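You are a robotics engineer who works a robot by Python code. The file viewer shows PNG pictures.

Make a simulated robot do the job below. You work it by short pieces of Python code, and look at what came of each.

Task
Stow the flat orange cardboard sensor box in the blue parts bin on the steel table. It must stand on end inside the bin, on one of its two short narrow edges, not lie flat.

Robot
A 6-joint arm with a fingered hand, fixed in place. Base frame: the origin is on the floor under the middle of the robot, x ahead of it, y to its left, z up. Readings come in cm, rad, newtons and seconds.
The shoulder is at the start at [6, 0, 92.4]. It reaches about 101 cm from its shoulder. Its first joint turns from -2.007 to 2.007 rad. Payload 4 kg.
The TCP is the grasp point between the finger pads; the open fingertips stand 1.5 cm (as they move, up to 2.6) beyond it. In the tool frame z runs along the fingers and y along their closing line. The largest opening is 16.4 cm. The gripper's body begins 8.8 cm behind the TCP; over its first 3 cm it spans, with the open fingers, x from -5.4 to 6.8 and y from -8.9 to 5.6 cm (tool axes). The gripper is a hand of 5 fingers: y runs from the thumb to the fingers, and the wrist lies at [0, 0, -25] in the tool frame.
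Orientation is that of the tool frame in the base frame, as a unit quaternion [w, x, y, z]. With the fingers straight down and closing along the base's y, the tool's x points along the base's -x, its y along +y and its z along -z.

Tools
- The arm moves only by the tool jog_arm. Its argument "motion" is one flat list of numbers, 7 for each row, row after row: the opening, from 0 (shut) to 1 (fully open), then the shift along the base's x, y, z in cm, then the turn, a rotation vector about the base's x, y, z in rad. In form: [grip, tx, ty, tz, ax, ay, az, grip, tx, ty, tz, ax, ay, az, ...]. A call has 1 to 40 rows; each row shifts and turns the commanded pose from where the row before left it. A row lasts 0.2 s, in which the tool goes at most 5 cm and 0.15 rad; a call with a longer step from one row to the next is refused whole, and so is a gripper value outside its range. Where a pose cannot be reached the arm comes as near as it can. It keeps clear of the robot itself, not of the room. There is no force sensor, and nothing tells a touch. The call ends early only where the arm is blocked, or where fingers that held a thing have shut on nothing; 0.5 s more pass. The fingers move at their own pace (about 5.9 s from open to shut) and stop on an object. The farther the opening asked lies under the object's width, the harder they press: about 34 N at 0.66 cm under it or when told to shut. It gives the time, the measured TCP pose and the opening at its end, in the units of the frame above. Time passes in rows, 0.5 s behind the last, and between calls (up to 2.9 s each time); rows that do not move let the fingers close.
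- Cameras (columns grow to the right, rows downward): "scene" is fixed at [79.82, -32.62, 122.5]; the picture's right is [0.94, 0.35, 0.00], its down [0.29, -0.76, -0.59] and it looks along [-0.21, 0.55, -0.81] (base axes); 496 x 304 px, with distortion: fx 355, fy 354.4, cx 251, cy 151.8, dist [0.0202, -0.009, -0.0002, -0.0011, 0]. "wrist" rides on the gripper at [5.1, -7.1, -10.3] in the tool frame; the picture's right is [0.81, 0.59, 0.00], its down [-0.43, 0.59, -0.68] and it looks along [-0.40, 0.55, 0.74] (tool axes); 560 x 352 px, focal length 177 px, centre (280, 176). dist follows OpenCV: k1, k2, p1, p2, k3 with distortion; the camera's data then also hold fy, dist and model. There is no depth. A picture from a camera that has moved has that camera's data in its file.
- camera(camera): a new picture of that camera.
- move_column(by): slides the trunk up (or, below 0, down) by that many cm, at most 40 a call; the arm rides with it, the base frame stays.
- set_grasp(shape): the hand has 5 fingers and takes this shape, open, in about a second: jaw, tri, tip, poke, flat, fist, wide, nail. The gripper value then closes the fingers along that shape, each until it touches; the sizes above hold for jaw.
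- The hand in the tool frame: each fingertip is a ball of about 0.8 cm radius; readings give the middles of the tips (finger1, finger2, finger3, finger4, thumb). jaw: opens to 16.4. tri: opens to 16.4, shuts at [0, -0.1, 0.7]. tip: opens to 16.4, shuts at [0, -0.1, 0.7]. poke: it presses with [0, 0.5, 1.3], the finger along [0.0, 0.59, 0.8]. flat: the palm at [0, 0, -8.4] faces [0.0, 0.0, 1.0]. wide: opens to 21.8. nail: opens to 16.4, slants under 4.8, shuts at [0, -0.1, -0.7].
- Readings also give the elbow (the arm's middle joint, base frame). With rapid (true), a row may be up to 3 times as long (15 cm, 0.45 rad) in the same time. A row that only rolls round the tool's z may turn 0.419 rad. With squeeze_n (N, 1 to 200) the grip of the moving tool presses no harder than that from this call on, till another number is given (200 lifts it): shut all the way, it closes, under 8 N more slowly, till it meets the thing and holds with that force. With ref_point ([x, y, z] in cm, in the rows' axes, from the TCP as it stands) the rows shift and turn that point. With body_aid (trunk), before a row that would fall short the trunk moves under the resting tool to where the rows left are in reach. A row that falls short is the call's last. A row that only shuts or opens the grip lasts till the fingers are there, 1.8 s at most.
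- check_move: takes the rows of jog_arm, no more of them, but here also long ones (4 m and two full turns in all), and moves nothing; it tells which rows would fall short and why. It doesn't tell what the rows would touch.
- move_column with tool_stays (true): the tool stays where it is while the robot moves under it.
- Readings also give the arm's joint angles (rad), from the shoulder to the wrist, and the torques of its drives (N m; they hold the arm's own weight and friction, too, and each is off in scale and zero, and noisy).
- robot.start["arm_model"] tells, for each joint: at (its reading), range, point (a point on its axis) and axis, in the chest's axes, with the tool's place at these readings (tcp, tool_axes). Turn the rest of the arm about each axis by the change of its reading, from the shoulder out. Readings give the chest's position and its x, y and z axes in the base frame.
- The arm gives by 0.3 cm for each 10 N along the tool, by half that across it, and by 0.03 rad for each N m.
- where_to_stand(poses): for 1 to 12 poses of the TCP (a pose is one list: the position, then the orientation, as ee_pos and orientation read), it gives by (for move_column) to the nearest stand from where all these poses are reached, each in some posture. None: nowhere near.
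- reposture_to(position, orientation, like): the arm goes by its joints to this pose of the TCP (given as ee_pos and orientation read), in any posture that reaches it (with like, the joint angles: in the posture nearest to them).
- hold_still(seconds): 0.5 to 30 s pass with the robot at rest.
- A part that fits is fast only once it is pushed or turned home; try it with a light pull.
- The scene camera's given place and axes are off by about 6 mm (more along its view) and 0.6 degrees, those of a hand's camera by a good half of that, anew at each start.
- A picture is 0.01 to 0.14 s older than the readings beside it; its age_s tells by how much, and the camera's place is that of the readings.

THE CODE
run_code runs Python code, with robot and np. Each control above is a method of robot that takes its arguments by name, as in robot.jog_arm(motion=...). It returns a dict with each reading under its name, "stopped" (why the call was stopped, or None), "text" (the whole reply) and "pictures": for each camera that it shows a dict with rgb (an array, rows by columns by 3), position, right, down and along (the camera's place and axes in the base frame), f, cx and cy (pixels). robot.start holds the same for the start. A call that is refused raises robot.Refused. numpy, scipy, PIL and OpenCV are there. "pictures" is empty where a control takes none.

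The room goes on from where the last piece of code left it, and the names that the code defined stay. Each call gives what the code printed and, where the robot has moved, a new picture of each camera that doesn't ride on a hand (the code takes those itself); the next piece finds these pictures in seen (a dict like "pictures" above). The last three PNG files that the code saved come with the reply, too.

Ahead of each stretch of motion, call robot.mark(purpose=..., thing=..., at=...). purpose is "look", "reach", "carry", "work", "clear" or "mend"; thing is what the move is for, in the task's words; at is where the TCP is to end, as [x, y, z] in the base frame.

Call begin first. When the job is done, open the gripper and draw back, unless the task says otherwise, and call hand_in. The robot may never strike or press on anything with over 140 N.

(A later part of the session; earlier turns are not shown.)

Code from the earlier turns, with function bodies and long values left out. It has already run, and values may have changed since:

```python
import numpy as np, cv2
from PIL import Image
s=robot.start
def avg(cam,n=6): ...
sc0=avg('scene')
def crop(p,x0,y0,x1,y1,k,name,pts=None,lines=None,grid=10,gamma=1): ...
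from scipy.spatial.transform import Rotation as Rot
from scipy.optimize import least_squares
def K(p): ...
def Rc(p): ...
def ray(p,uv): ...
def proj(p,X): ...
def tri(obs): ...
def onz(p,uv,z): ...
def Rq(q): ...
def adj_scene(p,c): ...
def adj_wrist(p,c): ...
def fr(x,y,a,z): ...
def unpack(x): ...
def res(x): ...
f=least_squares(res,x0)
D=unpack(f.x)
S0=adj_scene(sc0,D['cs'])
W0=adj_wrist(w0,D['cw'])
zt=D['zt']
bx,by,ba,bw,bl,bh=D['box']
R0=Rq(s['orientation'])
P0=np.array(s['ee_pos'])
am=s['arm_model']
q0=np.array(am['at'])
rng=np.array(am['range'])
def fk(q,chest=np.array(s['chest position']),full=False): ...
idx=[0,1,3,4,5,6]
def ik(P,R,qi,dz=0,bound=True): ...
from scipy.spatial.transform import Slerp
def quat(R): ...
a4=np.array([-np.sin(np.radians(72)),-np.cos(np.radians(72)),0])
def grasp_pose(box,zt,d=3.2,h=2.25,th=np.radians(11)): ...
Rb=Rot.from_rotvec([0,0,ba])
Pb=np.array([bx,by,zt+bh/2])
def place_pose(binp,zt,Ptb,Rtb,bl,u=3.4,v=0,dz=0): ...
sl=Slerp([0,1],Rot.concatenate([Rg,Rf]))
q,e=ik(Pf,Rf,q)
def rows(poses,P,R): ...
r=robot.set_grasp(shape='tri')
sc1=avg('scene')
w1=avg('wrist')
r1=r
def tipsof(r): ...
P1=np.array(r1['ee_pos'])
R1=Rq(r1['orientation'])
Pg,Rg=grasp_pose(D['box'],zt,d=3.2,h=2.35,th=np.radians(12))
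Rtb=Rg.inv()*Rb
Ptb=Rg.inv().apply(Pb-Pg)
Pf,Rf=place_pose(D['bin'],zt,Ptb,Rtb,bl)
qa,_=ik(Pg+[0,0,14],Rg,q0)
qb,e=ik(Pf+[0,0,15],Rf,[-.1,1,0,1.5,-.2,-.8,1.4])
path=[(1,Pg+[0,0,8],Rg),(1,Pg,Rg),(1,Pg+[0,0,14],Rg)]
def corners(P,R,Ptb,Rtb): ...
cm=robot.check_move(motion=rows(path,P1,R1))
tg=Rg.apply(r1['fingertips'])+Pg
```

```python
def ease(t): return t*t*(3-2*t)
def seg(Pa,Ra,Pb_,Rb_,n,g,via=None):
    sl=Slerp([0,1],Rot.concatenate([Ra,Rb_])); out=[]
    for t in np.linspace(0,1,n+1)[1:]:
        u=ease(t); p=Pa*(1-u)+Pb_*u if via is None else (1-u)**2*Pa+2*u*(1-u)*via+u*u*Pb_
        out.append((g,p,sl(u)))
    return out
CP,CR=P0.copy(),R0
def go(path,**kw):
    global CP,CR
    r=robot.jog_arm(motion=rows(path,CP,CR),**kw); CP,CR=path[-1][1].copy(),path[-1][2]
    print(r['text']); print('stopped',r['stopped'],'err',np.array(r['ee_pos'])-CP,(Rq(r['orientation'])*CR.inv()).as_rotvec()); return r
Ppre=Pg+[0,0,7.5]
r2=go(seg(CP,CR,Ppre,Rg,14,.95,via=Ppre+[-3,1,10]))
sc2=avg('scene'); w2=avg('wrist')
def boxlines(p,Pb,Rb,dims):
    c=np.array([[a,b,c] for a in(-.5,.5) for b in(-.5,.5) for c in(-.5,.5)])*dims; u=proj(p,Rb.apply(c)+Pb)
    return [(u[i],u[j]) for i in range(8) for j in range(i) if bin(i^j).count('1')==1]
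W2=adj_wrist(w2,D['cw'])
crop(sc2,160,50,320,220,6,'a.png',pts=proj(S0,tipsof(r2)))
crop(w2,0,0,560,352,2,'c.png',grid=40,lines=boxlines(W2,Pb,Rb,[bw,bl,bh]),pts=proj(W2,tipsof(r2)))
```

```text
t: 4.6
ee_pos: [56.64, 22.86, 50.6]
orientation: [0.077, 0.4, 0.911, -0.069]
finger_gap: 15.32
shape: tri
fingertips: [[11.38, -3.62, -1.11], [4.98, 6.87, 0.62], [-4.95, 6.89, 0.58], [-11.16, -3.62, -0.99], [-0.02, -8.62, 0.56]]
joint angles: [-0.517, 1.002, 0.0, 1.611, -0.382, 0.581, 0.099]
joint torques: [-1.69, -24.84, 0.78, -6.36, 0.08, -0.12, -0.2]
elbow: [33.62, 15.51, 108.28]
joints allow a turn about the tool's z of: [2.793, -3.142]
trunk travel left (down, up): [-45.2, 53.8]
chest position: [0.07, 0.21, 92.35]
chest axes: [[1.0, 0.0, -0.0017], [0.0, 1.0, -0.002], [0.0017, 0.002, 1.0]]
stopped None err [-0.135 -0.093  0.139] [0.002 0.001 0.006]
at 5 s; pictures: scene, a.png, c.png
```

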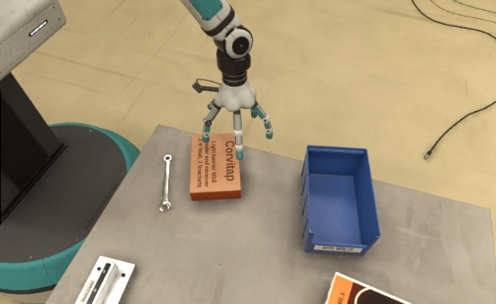

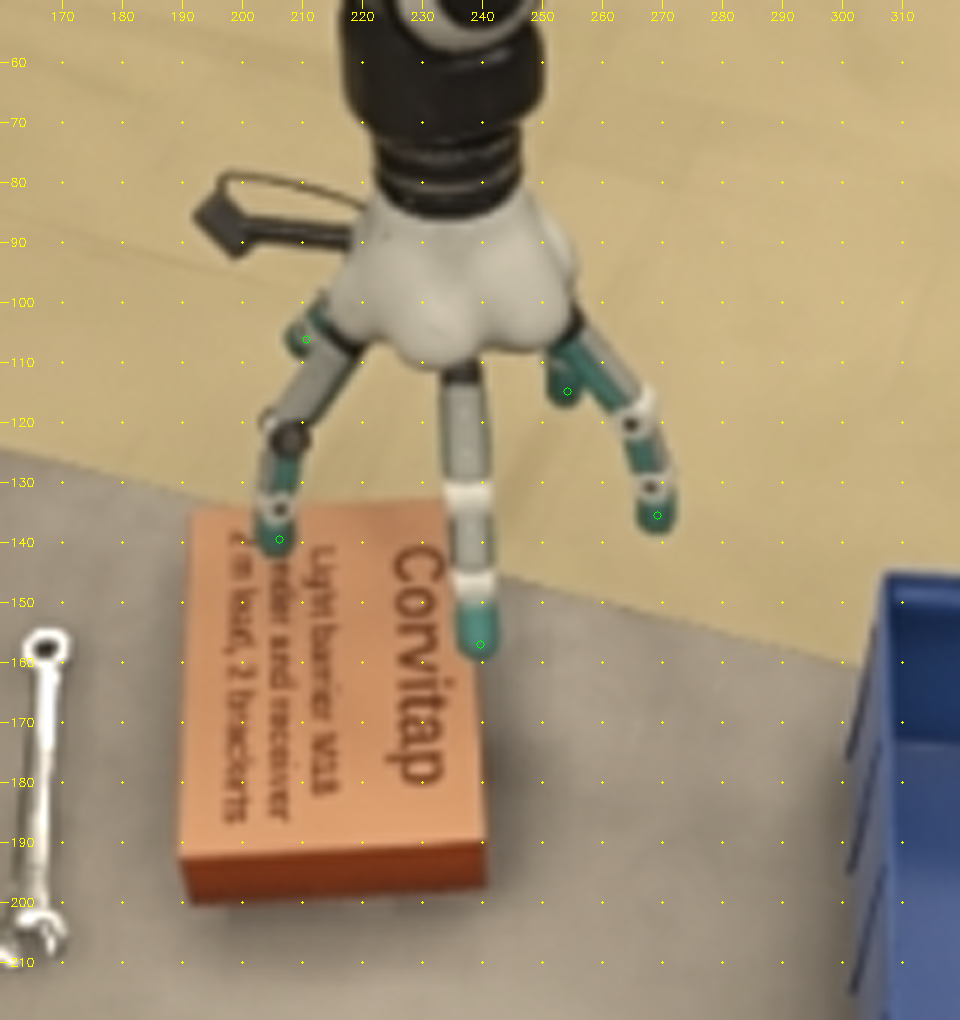

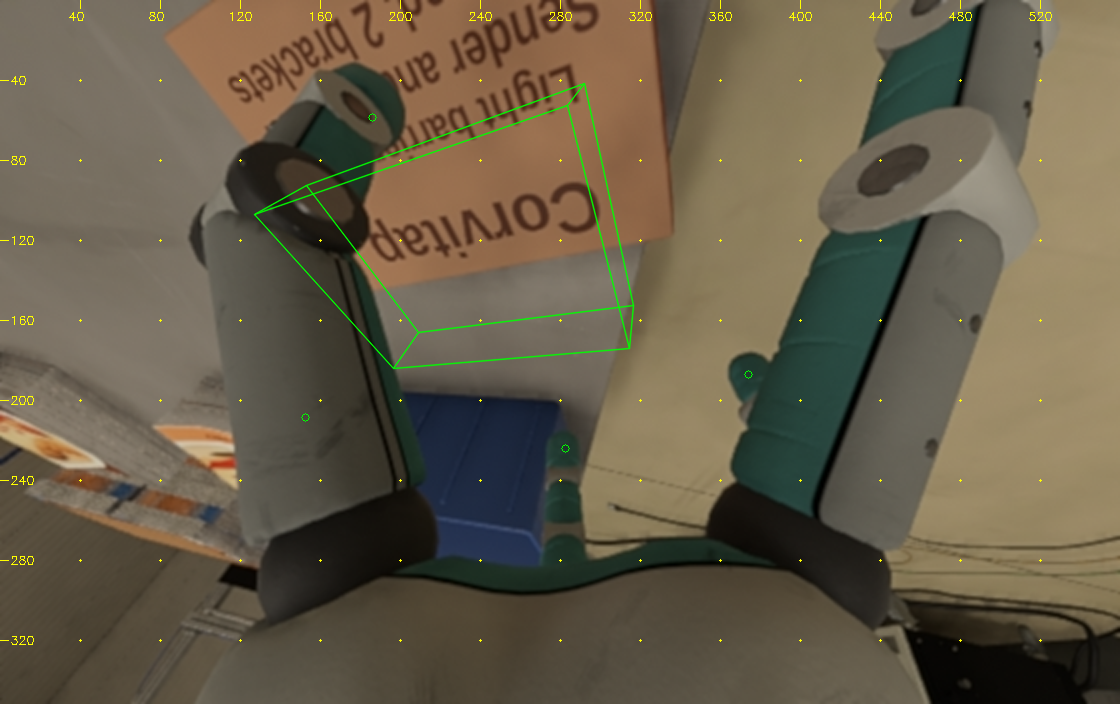

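```python
sc3=avg('scene'); w3=avg('wrist')
print(np.abs(sc3['rgb'].astype(int)-sc2['rgb']).max(),np.abs(w3['rgb'].astype(int)-w2['rgb']).max())
crop(sc3,150,115,290,225,9,'a.png')
crop(w3,60,0,380,300,4,'c.png',grid=20,gamma=.8)
df=np.abs(sc3['rgb'].astype(int)-sc1['rgb']).clip(0,80)*3
Image.fromarray(df.astype(np.uint8)).resize((992,608)).save('b.png')
```

```text
3 6
at 5 s; pictures: a.png, c.png, b.png
```

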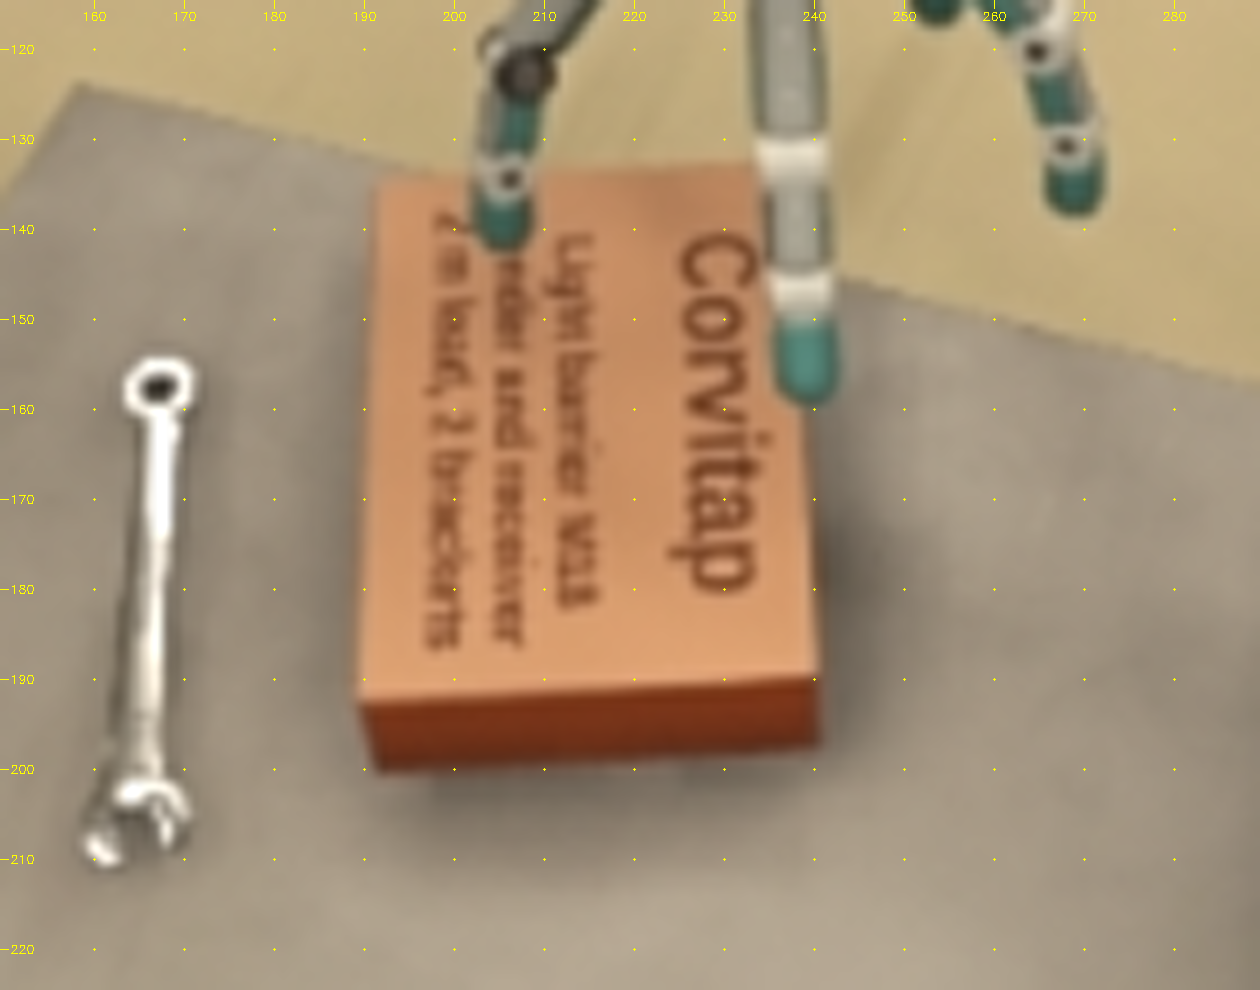

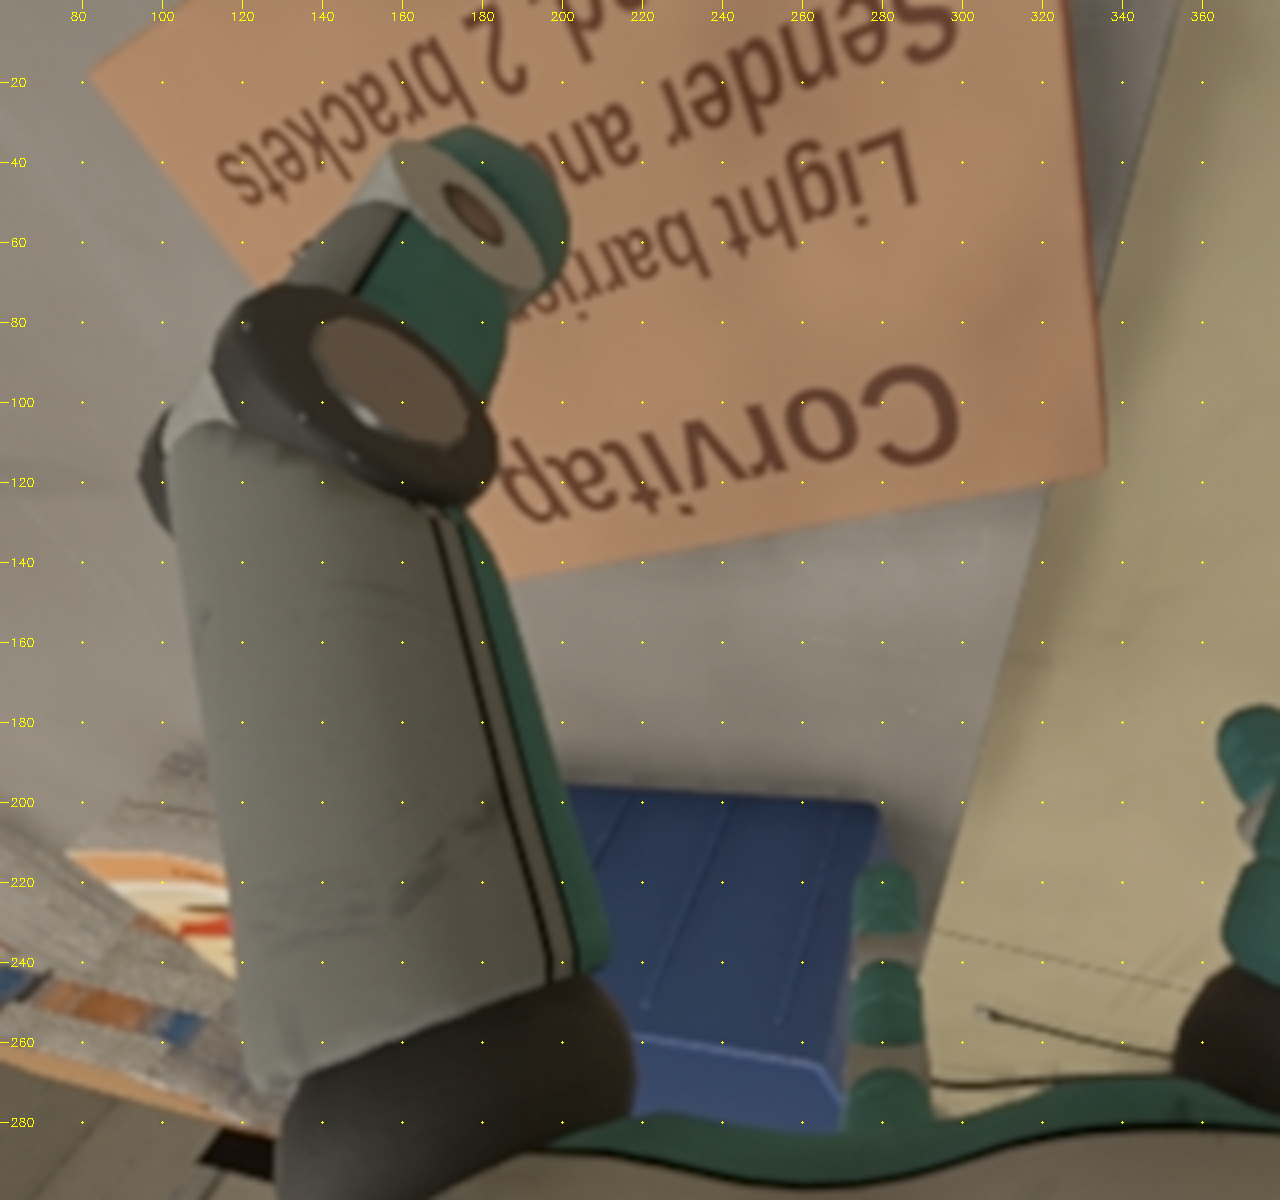

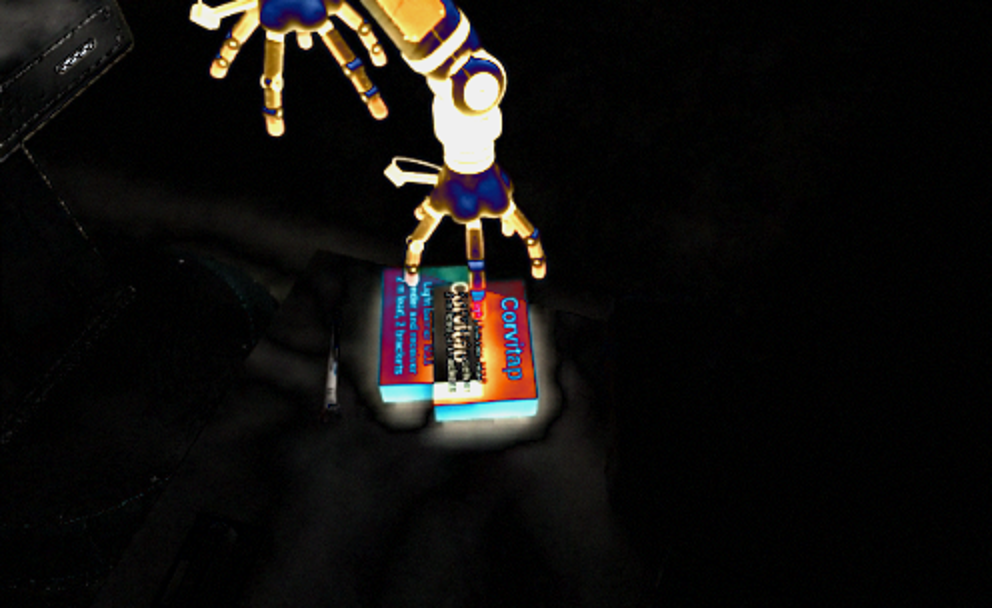

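```python
t2=tipsof(r2)
def lineres(p,A,B_,uv):
    o,v=ray(p,uv); n=np.cross(A-o,B_-o); return p['f']*(n@v)/np.linalg.norm(n)
def res2(x):
    r=list(res(x[:29])); d=unpack(x); S=adj_scene(sc0,d['cs']); zt=d['zt']
    e=x[32:38]; W=adj_wrist(w3,d['cw']+e); r+=list(e[:3]/.04)+list(e[3:]/.002)
    def o(p,X,uv,sg=.4): r.extend((proj(p,X)[0]-uv)/sg)
    _,_,_,bw,bl,bh=d['box']; B=fr(*x[29:32],zt)
    for t,uv in zip(t2,[(210.2,106.2),(253.8,114.6),(268.9,135.3),(239.1,156.1),(205.4,139.2)]): o(S,t,uv,.6)
    o(W,t2[2],(281.2,223.3),1.5);o(W,t2[1],(373.8,185),1.5)
    o(S,B(-bw/2,-bl/2,bh),(189.2,192.6));o(S,B(bw/2,-bl/2,bh),(240.5,189.6));o(S,B(-bw/2,bl/2,bh),(191.3,134.2))
    o(S,B(-bw/2,-bl/2,0),(191.4,200.6));o(S,B(bw/2,-bl/2,0),(240.7,197.7))
    o(W,B(-bw/2,-bl/2,bh),(82,17.7),.6);o(W,B(bw/2,bl/2,bh),(336.2,116.8),.6)
    for uv in [(190,144),(260,130.8)]: r.append(lineres(W,B(bw/2,-bl/2,bh),B(bw/2,bl/2,bh),uv)/.6)
    r.append(lineres(W,B(-bw/2,bl/2,bh),B(bw/2,bl/2,bh),(324.7,0))/.6)
    r.append(lineres(W,B(-bw/2,-bl/2,bh),B(bw/2,-bl/2,bh),(124,71.5))/.6)
    nx,ny,na,nw,nl,nh=d['bin']; N=fr(nx,ny,na,zt)
    o(W,N(-nw/2,nl/2,0),(279.5,200.3),.8);o(W,N(-nw/2,nl/2,nh),(264.5,265),.8)
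    A=np.array([*d['tc'],zt]);E=A+[90*np.cos(x[38]),90*np.sin(x[38]),0]
    for uv in [(353.5,0),(321.5,123),(298.5,210)]: r.append(lineres(W,A,E,uv)/.8)
    for uv in [(210,137.5),(285,156.3),(400,185.5)]: r.append(lineres(S,A,E,uv)/.6)
    return np.array(r)
f2=least_squares(res2,np.r_[f.x,53,15,.42,np.zeros(6),.04]); D=unpack(f2.x); sdv=np.sqrt(np.diag(np.linalg.inv(f2.jac.T@f2.jac))); sd=unpack(sdv)
for k in D: print(k,D[k],sd[k])
print(f2.x[29:],sdv[29:]); print(f2.fun.round(1))
S0=adj_scene(sc0,D['cs']); zt=D['zt']; box=np.r_[f2.x[29:32],D['box'][3:]]; bx,by,ba,bw,bl,bh=box
Rb=Rot.from_rotvec([0,0,ba]); Pb=np.array([bx,by,zt+bh/2])
Pg,Rg=grasp_pose(box,zt,d=3.2,h=2.3,th=np.radians(12))
tg=Rg.apply(r2['fingertips'])+Pg; print(Pg,tg, Rb.inv().apply(tg-Pb)+[0,0,bh/2])
W3=adj_wrist(w3,D['cw'])
crop(w3,0,0,560,352,2,'c.png',grid=40,lines=boxlines(W3,Pb,Rb,[bw,bl,bh]),pts=proj(W3,tg))
```

```text
cs [ 0.729  0.5   -0.026  0.002 -0.001 -0.009] [0.309 0.297 0.306 0.003 0.003 0.003]
cw [-0.16   0.242  0.19   0.006 -0.003  0.002] [0.098 0.107 0.096 0.003 0.002 0.002]
zt 40.18526759180539 0.13674919504324426
box [60.357 15.219  0.424 12.83  18.802  4.215] [0.08  0.081 0.004 0.062 0.083 0.079]
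bin [85.51  13.781  0.282 14.512 22.854 12.037] [0.124 0.12  0.004 0.101 0.103 0.118]
tc [29.758 24.738] [0.112 0.111]
ring [38.815 13.841] [0.114 0.107]
[52.938 15.376  0.419 -0.002  0.012  0.    -0.     0.    -0.001  0.04 ] [0.069 0.072 0.004 0.038 0.038 0.038 0.002 0.002 0.002 0.003]
[ 1.2  0.8 -0.   0.2 -0.1 -0.9 -0.5  0.8  0.6  0.9 -0.5  0.4  0.9  0.2 -0.6 -0.4 -0.5 -0.1 -0.8 -0.4  0.7  0.3 -0.6 -0.  -0.3  0.4 -0.5  0.2  0.2
  0.5  0.  -0.4  0.1 -0.3  0.5  0.1 -0.1  0.2  0.4  0.   0.1 -0.2  0.   0.1 -0.1  0.9 -0.1  0.9  1.7 -0.9 -1.  -1.1 -1.6  0.8  2.   0.9  1.3  0.6
 -0.2  0.4 -0.7 -1.7 -0.6 -0.9 -0.9 -0.1  0.1  0.8  0.7  0.1 -0.   0.3  0.  -0.1  0.1 -0.4  0.3 -0.3 -0.   0.1 -0.4 -0.1  0.2  0.7  0.6 -0.1  0.3
 -0.1 -0.3  0.3 -0.2 -0.1 -0.6 -0.   0.4  0.5 -0.1 -0.  -0.2 -0.1 -0.4  0.3  0.5 -0.  -0.2 -0.4 -0.3  0.5  1.  -0.8 -0.2  0.3 -0.1 -0.4 -0.2  1.6
  0.7 -0.1]
[49.421 23.267 42.683] [[39.106 29.316 41.751]
 [51.305 31.311 40.65 ]
 [57.879 24.143 42.651]
 [54.013 12.975 46.09 ]
 [43.054 17.43  42.693]] [[-6.959 18.363  1.565]
 [ 4.995 15.22   0.465]
 [ 8.082  5.997  2.466]
 [ 0.006 -2.63   5.905]
 [-8.192  5.899  2.507]]
at 5 s; pictures: c.png
```

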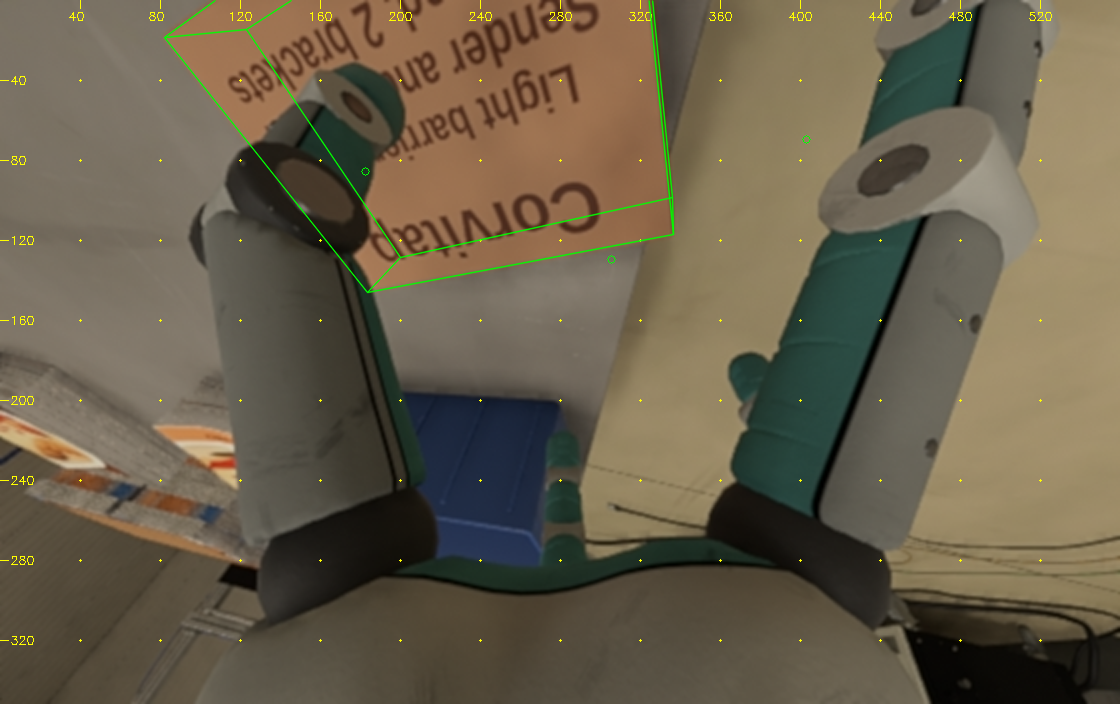

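```python
robot.mark(purpose='reach',thing='orange cardboard sensor box',at=[float(v) for v in Pg])
Pt=Pg+[.1,.05,-.05]
sl=Slerp([0,1],Rot.concatenate([CR,Rg])); path=[]
for t in np.linspace(0,1,14)[1:]:
    u=ease(min(1,t/.6)); v=ease(max(0,(t-.2)/.8))
    path.append((.95,np.r_[CP[:2]+(Pt[:2]-CP[:2])*u,CP[2]+(Pt[2]-CP[2])*v],sl(u)))
r4=go(path)
sc4=avg('scene'); w4=avg('wrist'); W4=adj_wrist(w4,D['cw'])
print(Rb.inv().apply(tipsof(r4)-Pb)+[0,0,bh/2])
crop(sc4,150,80,290,220,7,'a.png',pts=proj(S0,tipsof(r4)),lines=boxlines(S0,Pb,Rb,[bw,bl,bh]))
crop(w4,0,0,560,352,2,'c.png',grid=40,lines=boxlines(W4,Pb,Rb,[bw,bl,bh]),pts=proj(W4,tipsof(r4)))
```

```text
t: 7.7
ee_pos: [49.38, 23.27, 42.88]
orientation: [0.076, 0.404, 0.909, -0.07]
finger_gap: 15.32
shape: tri
fingertips: [[11.38, -3.62, -1.11], [4.98, 6.87, 0.62], [-4.95, 6.89, 0.58], [-11.16, -3.62, -0.99], [-0.02, -8.62, 0.56]]
joint angles: [-0.595, 1.11, 0.0, 1.709, -0.532, 0.41, 0.36]
joint torques: [-1.65, -23.65, 1.14, -4.99, 0.06, 0.2, -0.19]
elbow: [33.65, 18.87, 104.7]
joints allow a turn about the tool's z of: [2.618, -3.316]
trunk travel left (down, up): [-45.2, 53.8]
chest position: [0.05, 0.23, 92.35]
chest axes: [[1.0, 0.0, -0.0016], [0.0, 1.0, -0.0021], [0.0016, 0.0021, 1.0]]
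stopped None err [-0.141 -0.047  0.247] [0.001 0.003 0.001]
[[-7.005 18.379  1.804]
 [ 4.949 15.248  0.666]
 [ 8.048  6.022  2.637]
 [-0.014 -2.62   6.075]
 [-8.226  5.912  2.718]]
at 8 s; pictures: scene, a.png, c.png
```

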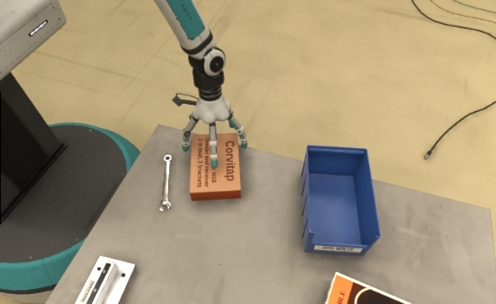

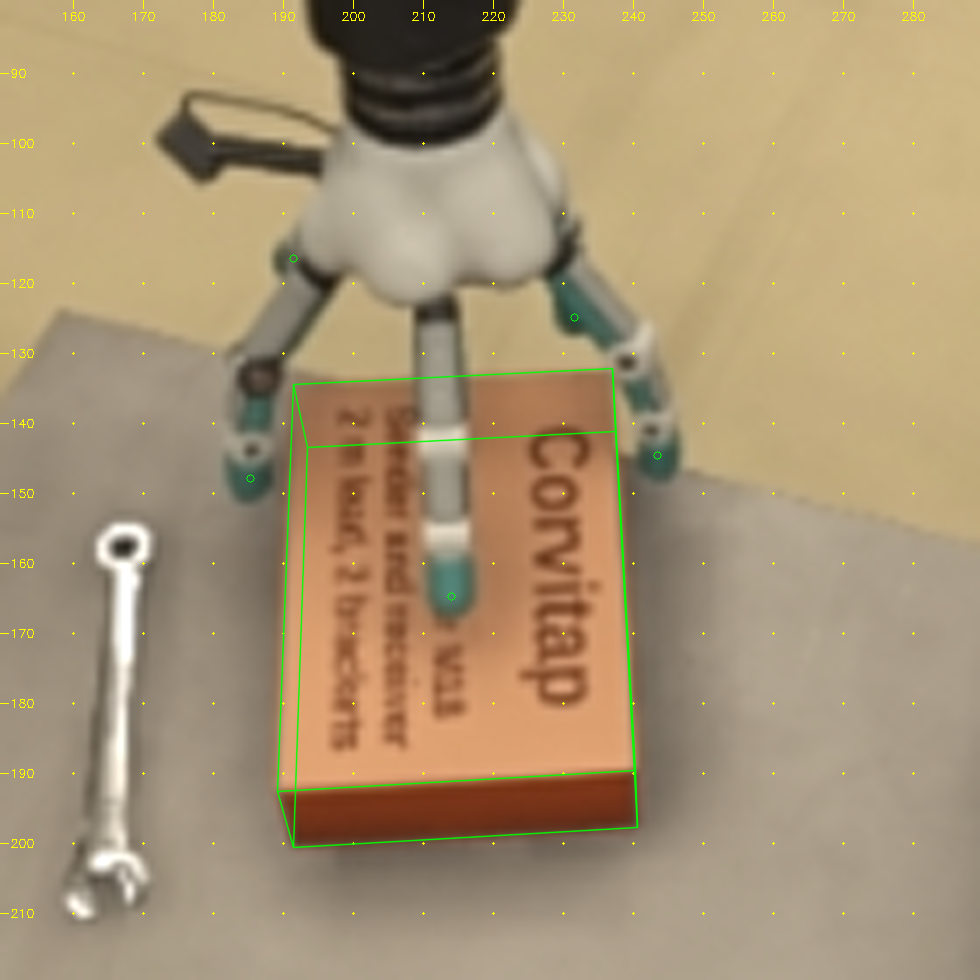

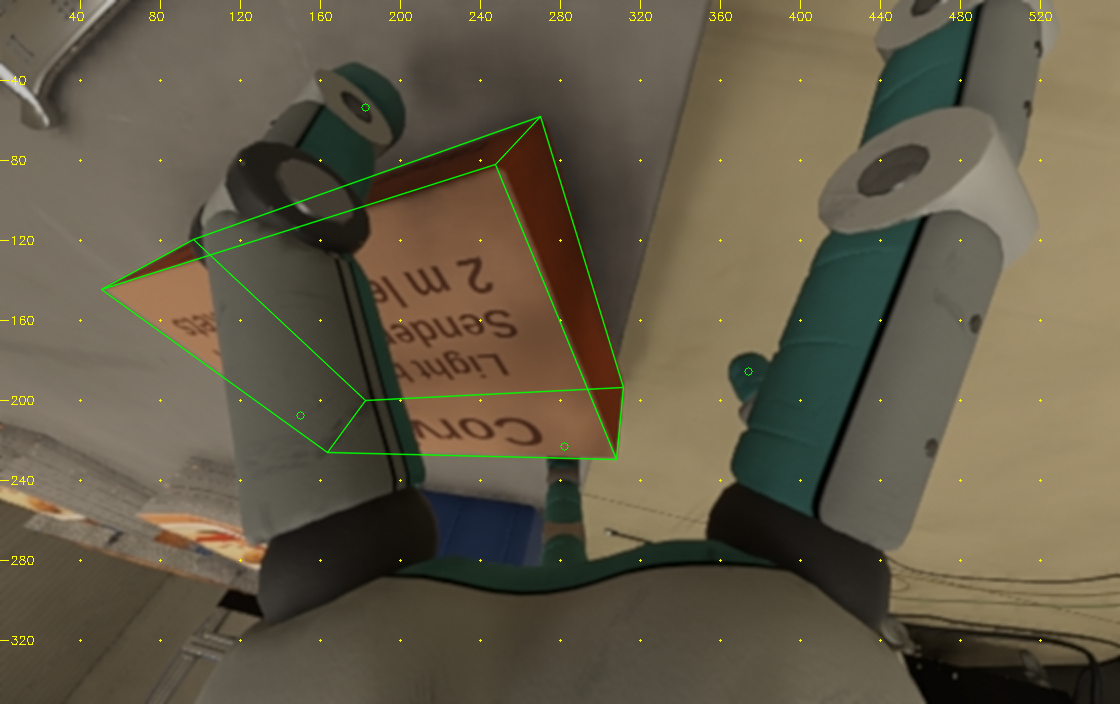

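```python
Pc=CP+[0.05,0,-.35]
r5=go([(.9,CP+[0.025,0,-.2],CR),(.85,Pc,CR),(.74,Pc,CR)],squeeze_n=30)
sc5=avg('scene'); w5=avg('wrist'); W5=adj_wrist(w5,D['cw'])
print(Rb.inv().apply(tipsof(r5)-Pb)+[0,0,bh/2])
crop(sc5,150,80,290,220,7,'a.png',pts=proj(S0,tipsof(r5)),lines=boxlines(S0,Pb,Rb,[bw,bl,bh]))
crop(w5,0,0,560,352,2,'c.png',grid=40,lines=boxlines(W5,Pb,Rb,[bw,bl,bh]),pts=proj(W5,tipsof(r5)))
```

```text
t: 9.5
ee_pos: [49.46, 23.26, 42.64]
orientation: [0.078, 0.405, 0.908, -0.07]
finger_gap: 10.77
shape: tri
fingertips: [[10.33, -3.25, -0.32], [2.11, 2.9, 0.39], [-3.86, 6.51, 0.63], [-10.43, -3.41, -0.43], [0.04, -6.69, 0.78]]
joint angles: [-0.595, 1.117, 0.0, 1.705, -0.541, 0.407, 0.372]
joint torques: [-2.68, -23.78, 0.87, -4.89, -0.06, -0.17, -0.22]
elbow: [33.36, 18.6, 104.27]
joints allow a turn about the tool's z of: [2.618, -3.316]
trunk travel left (down, up): [-45.2, 53.8]
chest position: [0.05, 0.22, 92.35]
chest axes: [[1.0, 0.0, -0.0015], [0.0, 1.0, -0.0021], [0.0015, 0.0021, 1.0]]
stopped None err [-0.111 -0.057  0.357] [-0.    -0.001 -0.002]
[[-6.236 17.32   0.926]
 [ 2.144 11.371  1.469]
 [ 7.414  6.851  2.188]
 [-0.006 -2.025  5.163]
 [-6.345  6.48   2.112]]
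at 9 s; pictures: scene, a.png, c.png
```

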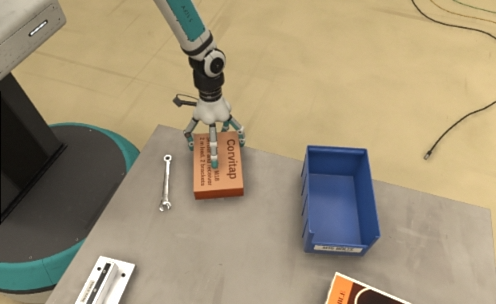

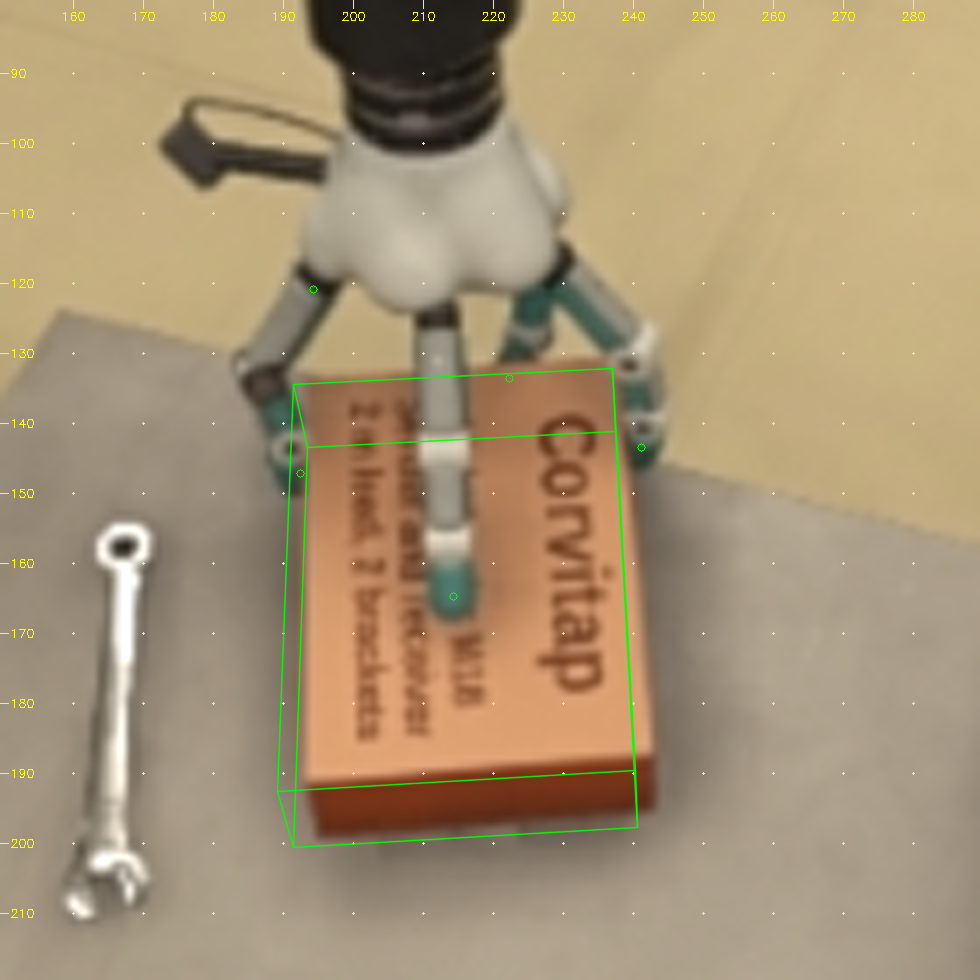

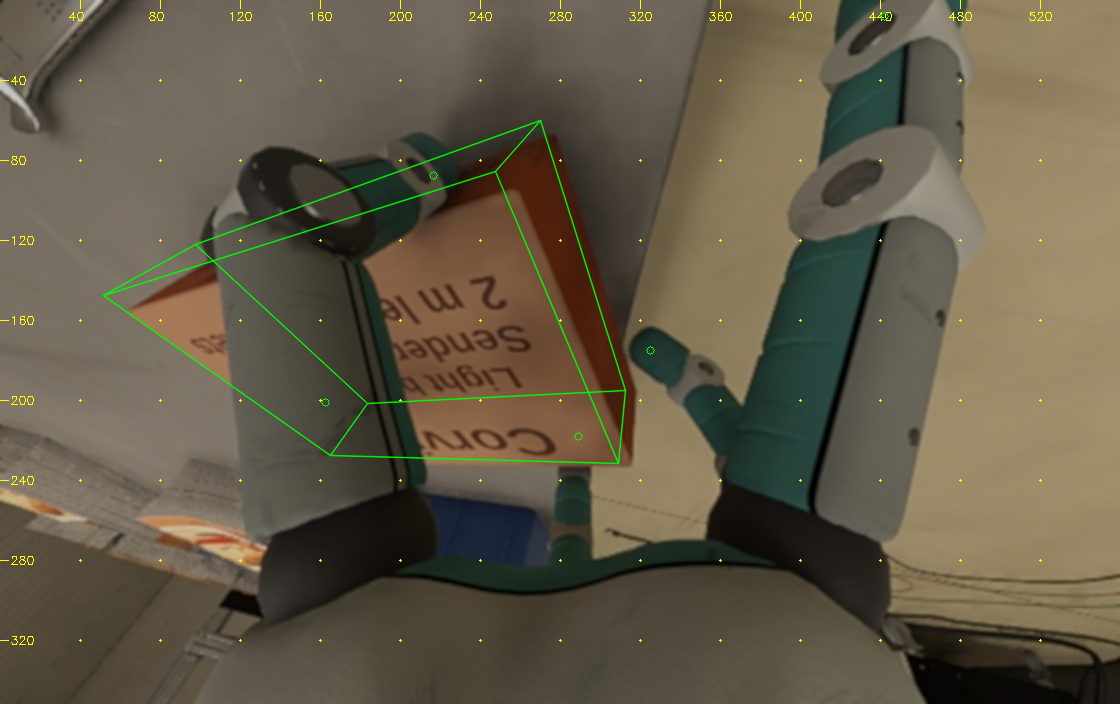

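```python
r6=robot.camera(camera='wrist'); print(r6['text'])
sc6=avg('scene'); w6=avg('wrist'); W6=adj_wrist(w6,D['cw'])
crop(sc6,170,110,270,210,10,'a.png')
crop(w6,40,20,400,280,3,'c.png',grid=20,gamma=.8)
```

```text
taken
at 9 s; pictures: a.png, c.png
```

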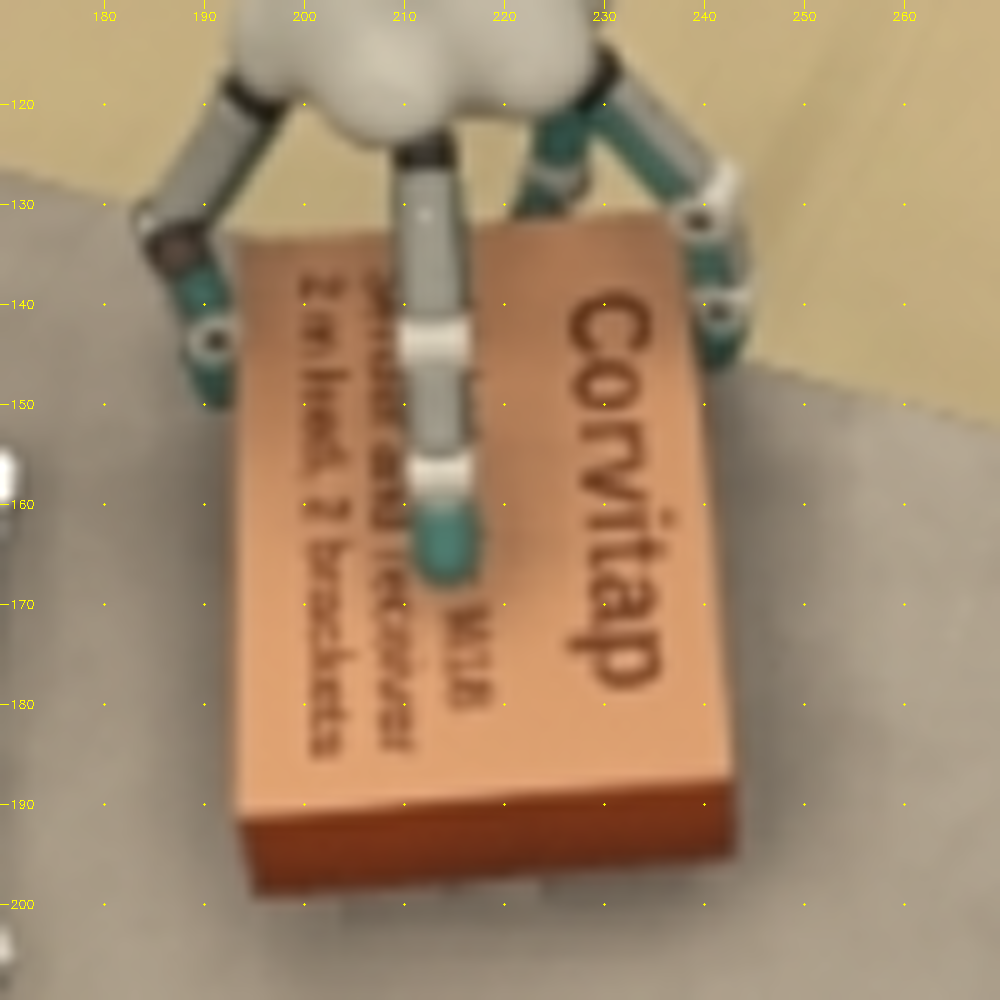

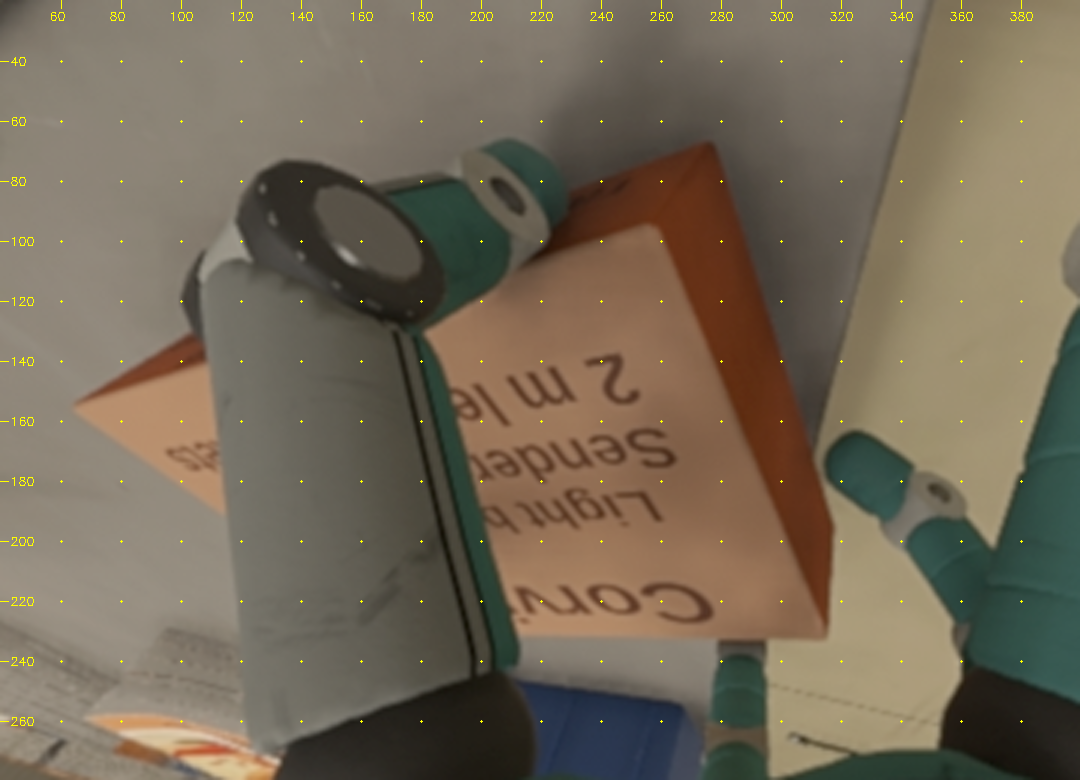

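```python
dims=np.array([bw,bl,bh])
def fitbox(obs,Pi,Ri,lines=()):
    def f(x):
        P=Pi+x[:3];R=Rot.from_rotvec(x[3:])*Ri; r=[]
        C=lambda c:R.apply(np.array(c)*dims/2)+P
        for p,c,uv in obs: r+=list(proj(p,C(c))[0]-uv)
        for p,c1,c2,uv in lines: r.append(lineres(p,C(c1),C(c2),uv))
        return np.array(r)
    o=least_squares(f,np.zeros(6)); print('fit',o.x,o.fun.round(1)); return Pi+o.x[:3],Rot.from_rotvec(o.x[3:])*Ri
Pb6,Rb6=fitbox([(S0,(-1,-1,1),(193.2,191.3)),(S0,(1,-1,1),(243,187.3)),(S0,(-1,-1,-1),(195,199.4)),(S0,(1,-1,-1),(243.3,195.3)),(S0,(-1,1,1),(193.2,133.4)),
 (W6,(-1,-1,1),(63.5,155.3)),(W6,(-1,1,1),(258,93.5)),(W6,(-1,1,-1),(277,66.3)),(W6,(1,1,1),(315.3,232.5)),(W6,(1,1,-1),(317.7,196))],Pb,Rb)
P5=np.array(r5['ee_pos']);R5=Rq(r5['orientation'])
Rtb=R5.inv()*Rb6; Ptb=R5.inv().apply(Pb6-P5)
print(Rb6.inv().apply(tipsof(r5)-Pb6))
Pf,Rf=place_pose(D['bin'],zt,Ptb,Rtb,bl); Pup=Pf+[0,0,15]
qa,_=ik(CP,CR,r5['joint angles']); qb,e=ik(Pup,Rf,[-.1,1,0,1.5,-.2,-.8,1.4]); print(qa,qb,e)
def ikpos(P,qw,qi):
    def f(x): return fk(np.r_[x[0],x[1],0,x[2],qw])[0]-P
    x=least_squares(f,np.array(qi)[[0,1,3]]).x; return np.r_[x[0],x[1],0,x[2],qw]
nx,ny,na,nw,nl,nh=D['bin']; Rn=Rot.from_rotvec([0,0,na]); Pn=np.array([nx,ny,zt])
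tobin=lambda X:Rn.inv().apply(X-Pn)
c0,c1,c2,c3=CP.copy(),CP+[0,0,22],Pup+[-18,4,6],Pup
carry=[];q=qa
for t in np.linspace(0,1,29)[1:]:
    u=ease(t); P=(1-u)**3*c0+3*u*(1-u)**2*c1+3*u*u*(1-u)*c2+u**3*c3
    q=ikpos(P,qa[4:]+(qb[4:]-qa[4:])*u,q); R=fk(q)[1]; carry.append((0.,P,R)); c=tobin(corners(P,R,Ptb,Rtb))
    print(round(u,2),P.round(1),q.round(2),'minz',c[:,2].min().round(1),'max u',c[:,0].max().round(1))
m=np.array(rows(carry,CP,CR)).reshape(-1,7); print(np.linalg.norm(m[:,1:4],axis=1).max(),np.linalg.norm(m[:,4:],axis=1).max())
print(robot.check_move(motion=rows(carry+[(0,Pf,Rf)],CP,CR))['text'])
```

```text
fit [ 0.431  0.635 -0.057 -0.01   0.001  0.02 ] [-0.7 -0.1  0.5  0.2 -0.4  0.   0.3  0.5  0.1  0.3 -0.1 -0.2  0.  -0.  -0.3  0.2  0.6  0.   0.2  0.2]
[[-6.55  17.056 -1.016]
 [ 1.708 10.94  -0.482]
 [ 6.886  6.311  0.224]
 [-0.721 -2.442  3.089]
 [-6.878  6.211  0.079]]
[-0.594  1.134  0.     1.689 -0.542  0.41   0.369] [-0.138  1.004  0.     1.496 -0.209 -0.735  1.404] 6.112302660725978e-14
0.0 [49.6 23.3 42.5] [-0.59  1.13  0.    1.7  -0.54  0.41  0.37] minz -0.2 max u -22.4
0.01 [49.6 23.3 43.2] [-0.59  1.1   0.    1.72 -0.54  0.39  0.38] minz 0.3 max u -22.6
0.03 [49.6 23.3 44.4] [-0.58  1.07  0.    1.75 -0.53  0.37  0.4 ] minz 1.1 max u -23.0
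0.06 [49.8 23.3 45.9] [-0.57  1.02  0.    1.79 -0.52  0.35  0.43] minz 2.0 max u -23.4
0.08 [50.  23.2 47.7] [-0.56  0.97  0.    1.84 -0.51  0.31  0.46] minz 3.2 max u -23.9
0.12 [50.4 23.1 49.8] [-0.54  0.91  0.    1.89 -0.5   0.28  0.49] minz 4.4 max u -23.9
0.16 [51. 23. 52.] [-0.52  0.84  0.    1.94 -0.49  0.23  0.53] minz 5.6 max u -23.3
0.2 [51.8 22.8 54.4] [-0.5   0.78  0.    1.99 -0.48  0.18  0.57] minz 6.9 max u -22.4
0.24 [52.9 22.6 56.9] [-0.48  0.71  0.    2.04 -0.46  0.13  0.62] minz 8.1 max u -21.4
0.29 [54.3 22.3 59.4] [-0.45  0.65  0.    2.07 -0.45  0.08  0.67] minz 9.2 max u -20.2
0.34 [55.9 22.  61.8] [-0.42  0.6   0.    2.1  -0.43  0.02  0.72] minz 10.2 max u -18.9
0.39 [57.7 21.6 64.1] [-0.39  0.56  0.    2.11 -0.41 -0.04  0.78] minz 11.2 max u -17.4
0.45 [59.8 21.2 66.2] [-0.36  0.54  0.    2.11 -0.39 -0.1   0.83] minz 12.1 max u -15.8
0.5 [62.1 20.7 68.2] [-0.33  0.52  0.    2.1  -0.38 -0.16  0.89] minz 12.9 max u -14.1
0.55 [64.6 20.2 69.9] [-0.3   0.53  0.    2.08 -0.36 -0.22  0.94] minz 13.6 max u -12.3
0.61 [67.1 19.6 71.3] [-0.27  0.54  0.    2.05 -0.34 -0.28  1.  ] minz 14.2 max u -10.4
0.66 [69.7 19.1 72.5] [-0.25  0.57  0.    2.01 -0.32 -0.34  1.05] minz 14.7 max u -8.5
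0.71 [72.4 18.5 73.4] [-0.23  0.6   0.    1.97 -0.31 -0.4   1.1 ] minz 15.1 max u -6.6
0.76 [74.9 17.9 74. ] [-0.21  0.64  0.    1.91 -0.29 -0.46  1.15] minz 15.4 max u -4.7
0.8 [77.4 17.4 74.3] [-0.19  0.69  0.    1.85 -0.28 -0.51  1.2 ] minz 15.6 max u -2.9
0.84 [79.7 16.9 74.4] [-0.18  0.74  0.    1.79 -0.26 -0.56  1.24] minz 15.7 max u -1.1
0.88 [81.7 16.5 74.4] [-0.17  0.8   0.    1.73 -0.25 -0.6   1.28] minz 15.8 max u 0.5
0.92 [83.6 16.1 74.2] [-0.16  0.85  0.    1.67 -0.24 -0.64  1.32] minz 15.7 max u 1.9
0.94 [85.2 15.7 73.9] [-0.15  0.9   0.    1.62 -0.23 -0.67  1.35] minz 15.6 max u 3.1
0.97 [86.5 15.4 73.6] [-0.15  0.94  0.    1.57 -0.22 -0.7   1.37] minz 15.5 max u 4.1
0.99 [87.4 15.2 73.4] [-0.14  0.97  0.    1.53 -0.21 -0.72  1.39] minz 15.4 max u 4.9
1.0 [88.  15.1 73.2] [-0.14  1.    0.    1.5  -0.21 -0.73  1.4 ] minz 15.3 max u 5.3
1.0 [88.2 15.  73.1] [-0.14  1.    0.    1.5  -0.21 -0.73  1.4 ] minz 15.3 max u 5.5
3.050363710334229 0.1270241274056262
every row is in reach
fingertips at the last pose, as now bent (base frame): [[87.9, 21.4, 67.1], [89.6, 13.2, 61.0], [90.3, 8.1, 56.4], [85.5, 14.6, 47.7], [86.5, 21.3, 56.3]]
at 9 s; pictures: scene
```

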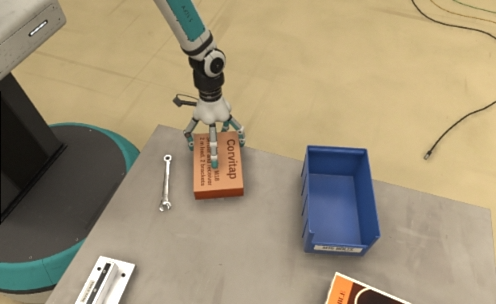

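```python
robot.mark(purpose='carry',thing='orange cardboard sensor box',at=[float(v) for v in Pf])
def cpose(u):
    P=(1-u)**3*c0+3*u*(1-u)**2*c1+3*u*u*(1-u)*c2+u**3*c3
    q=ikpos(P,qa[4:]+(qb[4:]-qa[4:])*u,qa); return (0.,P,fk(q)[1])
r7=go([cpose(.12*ease(t)) for t in np.linspace(0,1,8)[1:]])
sc7=avg('scene'); w7=avg('wrist'); W7=adj_wrist(w7,D['cw'])
def inhand(r): 
    P=np.array(r['ee_pos']);R=Rq(r['orientation']); return P+R.apply(Ptb),R*Rtb
crop(sc7,150,60,290,220,6,'a.png',pts=proj(S0,tipsof(r7)),lines=boxlines(S0,*inhand(r7),dims))
crop(w7,0,0,560,352,2,'c.png',grid=40,lines=boxlines(W7,*inhand(r7),dims),pts=proj(W7,tipsof(r7)))
```

```text
t: 11.6
ee_pos: [50.15, 23.08, 50.08]
orientation: [0.082, 0.493, 0.866, 0.016]
finger_gap: 10.53
shape: tri
fingertips: [[8.87, -2.88, 0.42], [1.49, 2.69, 0.15], [-4.17, 6.49, 0.49], [-8.89, -2.87, 0.52], [-0.05, -6.48, 0.61]]
joint angles: [-0.545, 0.885, 0.0, 1.915, -0.501, 0.265, 0.49]
joint torques: [-1.86, -23.93, 0.69, -5.27, -0.08, -0.21, -0.13]
elbow: [31.43, 15.48, 111.81]
joints allow a turn about the tool's z of: [2.443, -3.491]
trunk travel left (down, up): [-45.2, 53.8]
chest position: [0.06, 0.22, 92.35]
chest axes: [[1.0, 0.0, -0.0017], [0.0, 1.0, -0.002], [0.0017, 0.002, 1.0]]
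stopped None err [-0.272 -0.06   0.211] [ 0.003 -0.004  0.006]
at 12 s; pictures: scene, a.png, c.png
```

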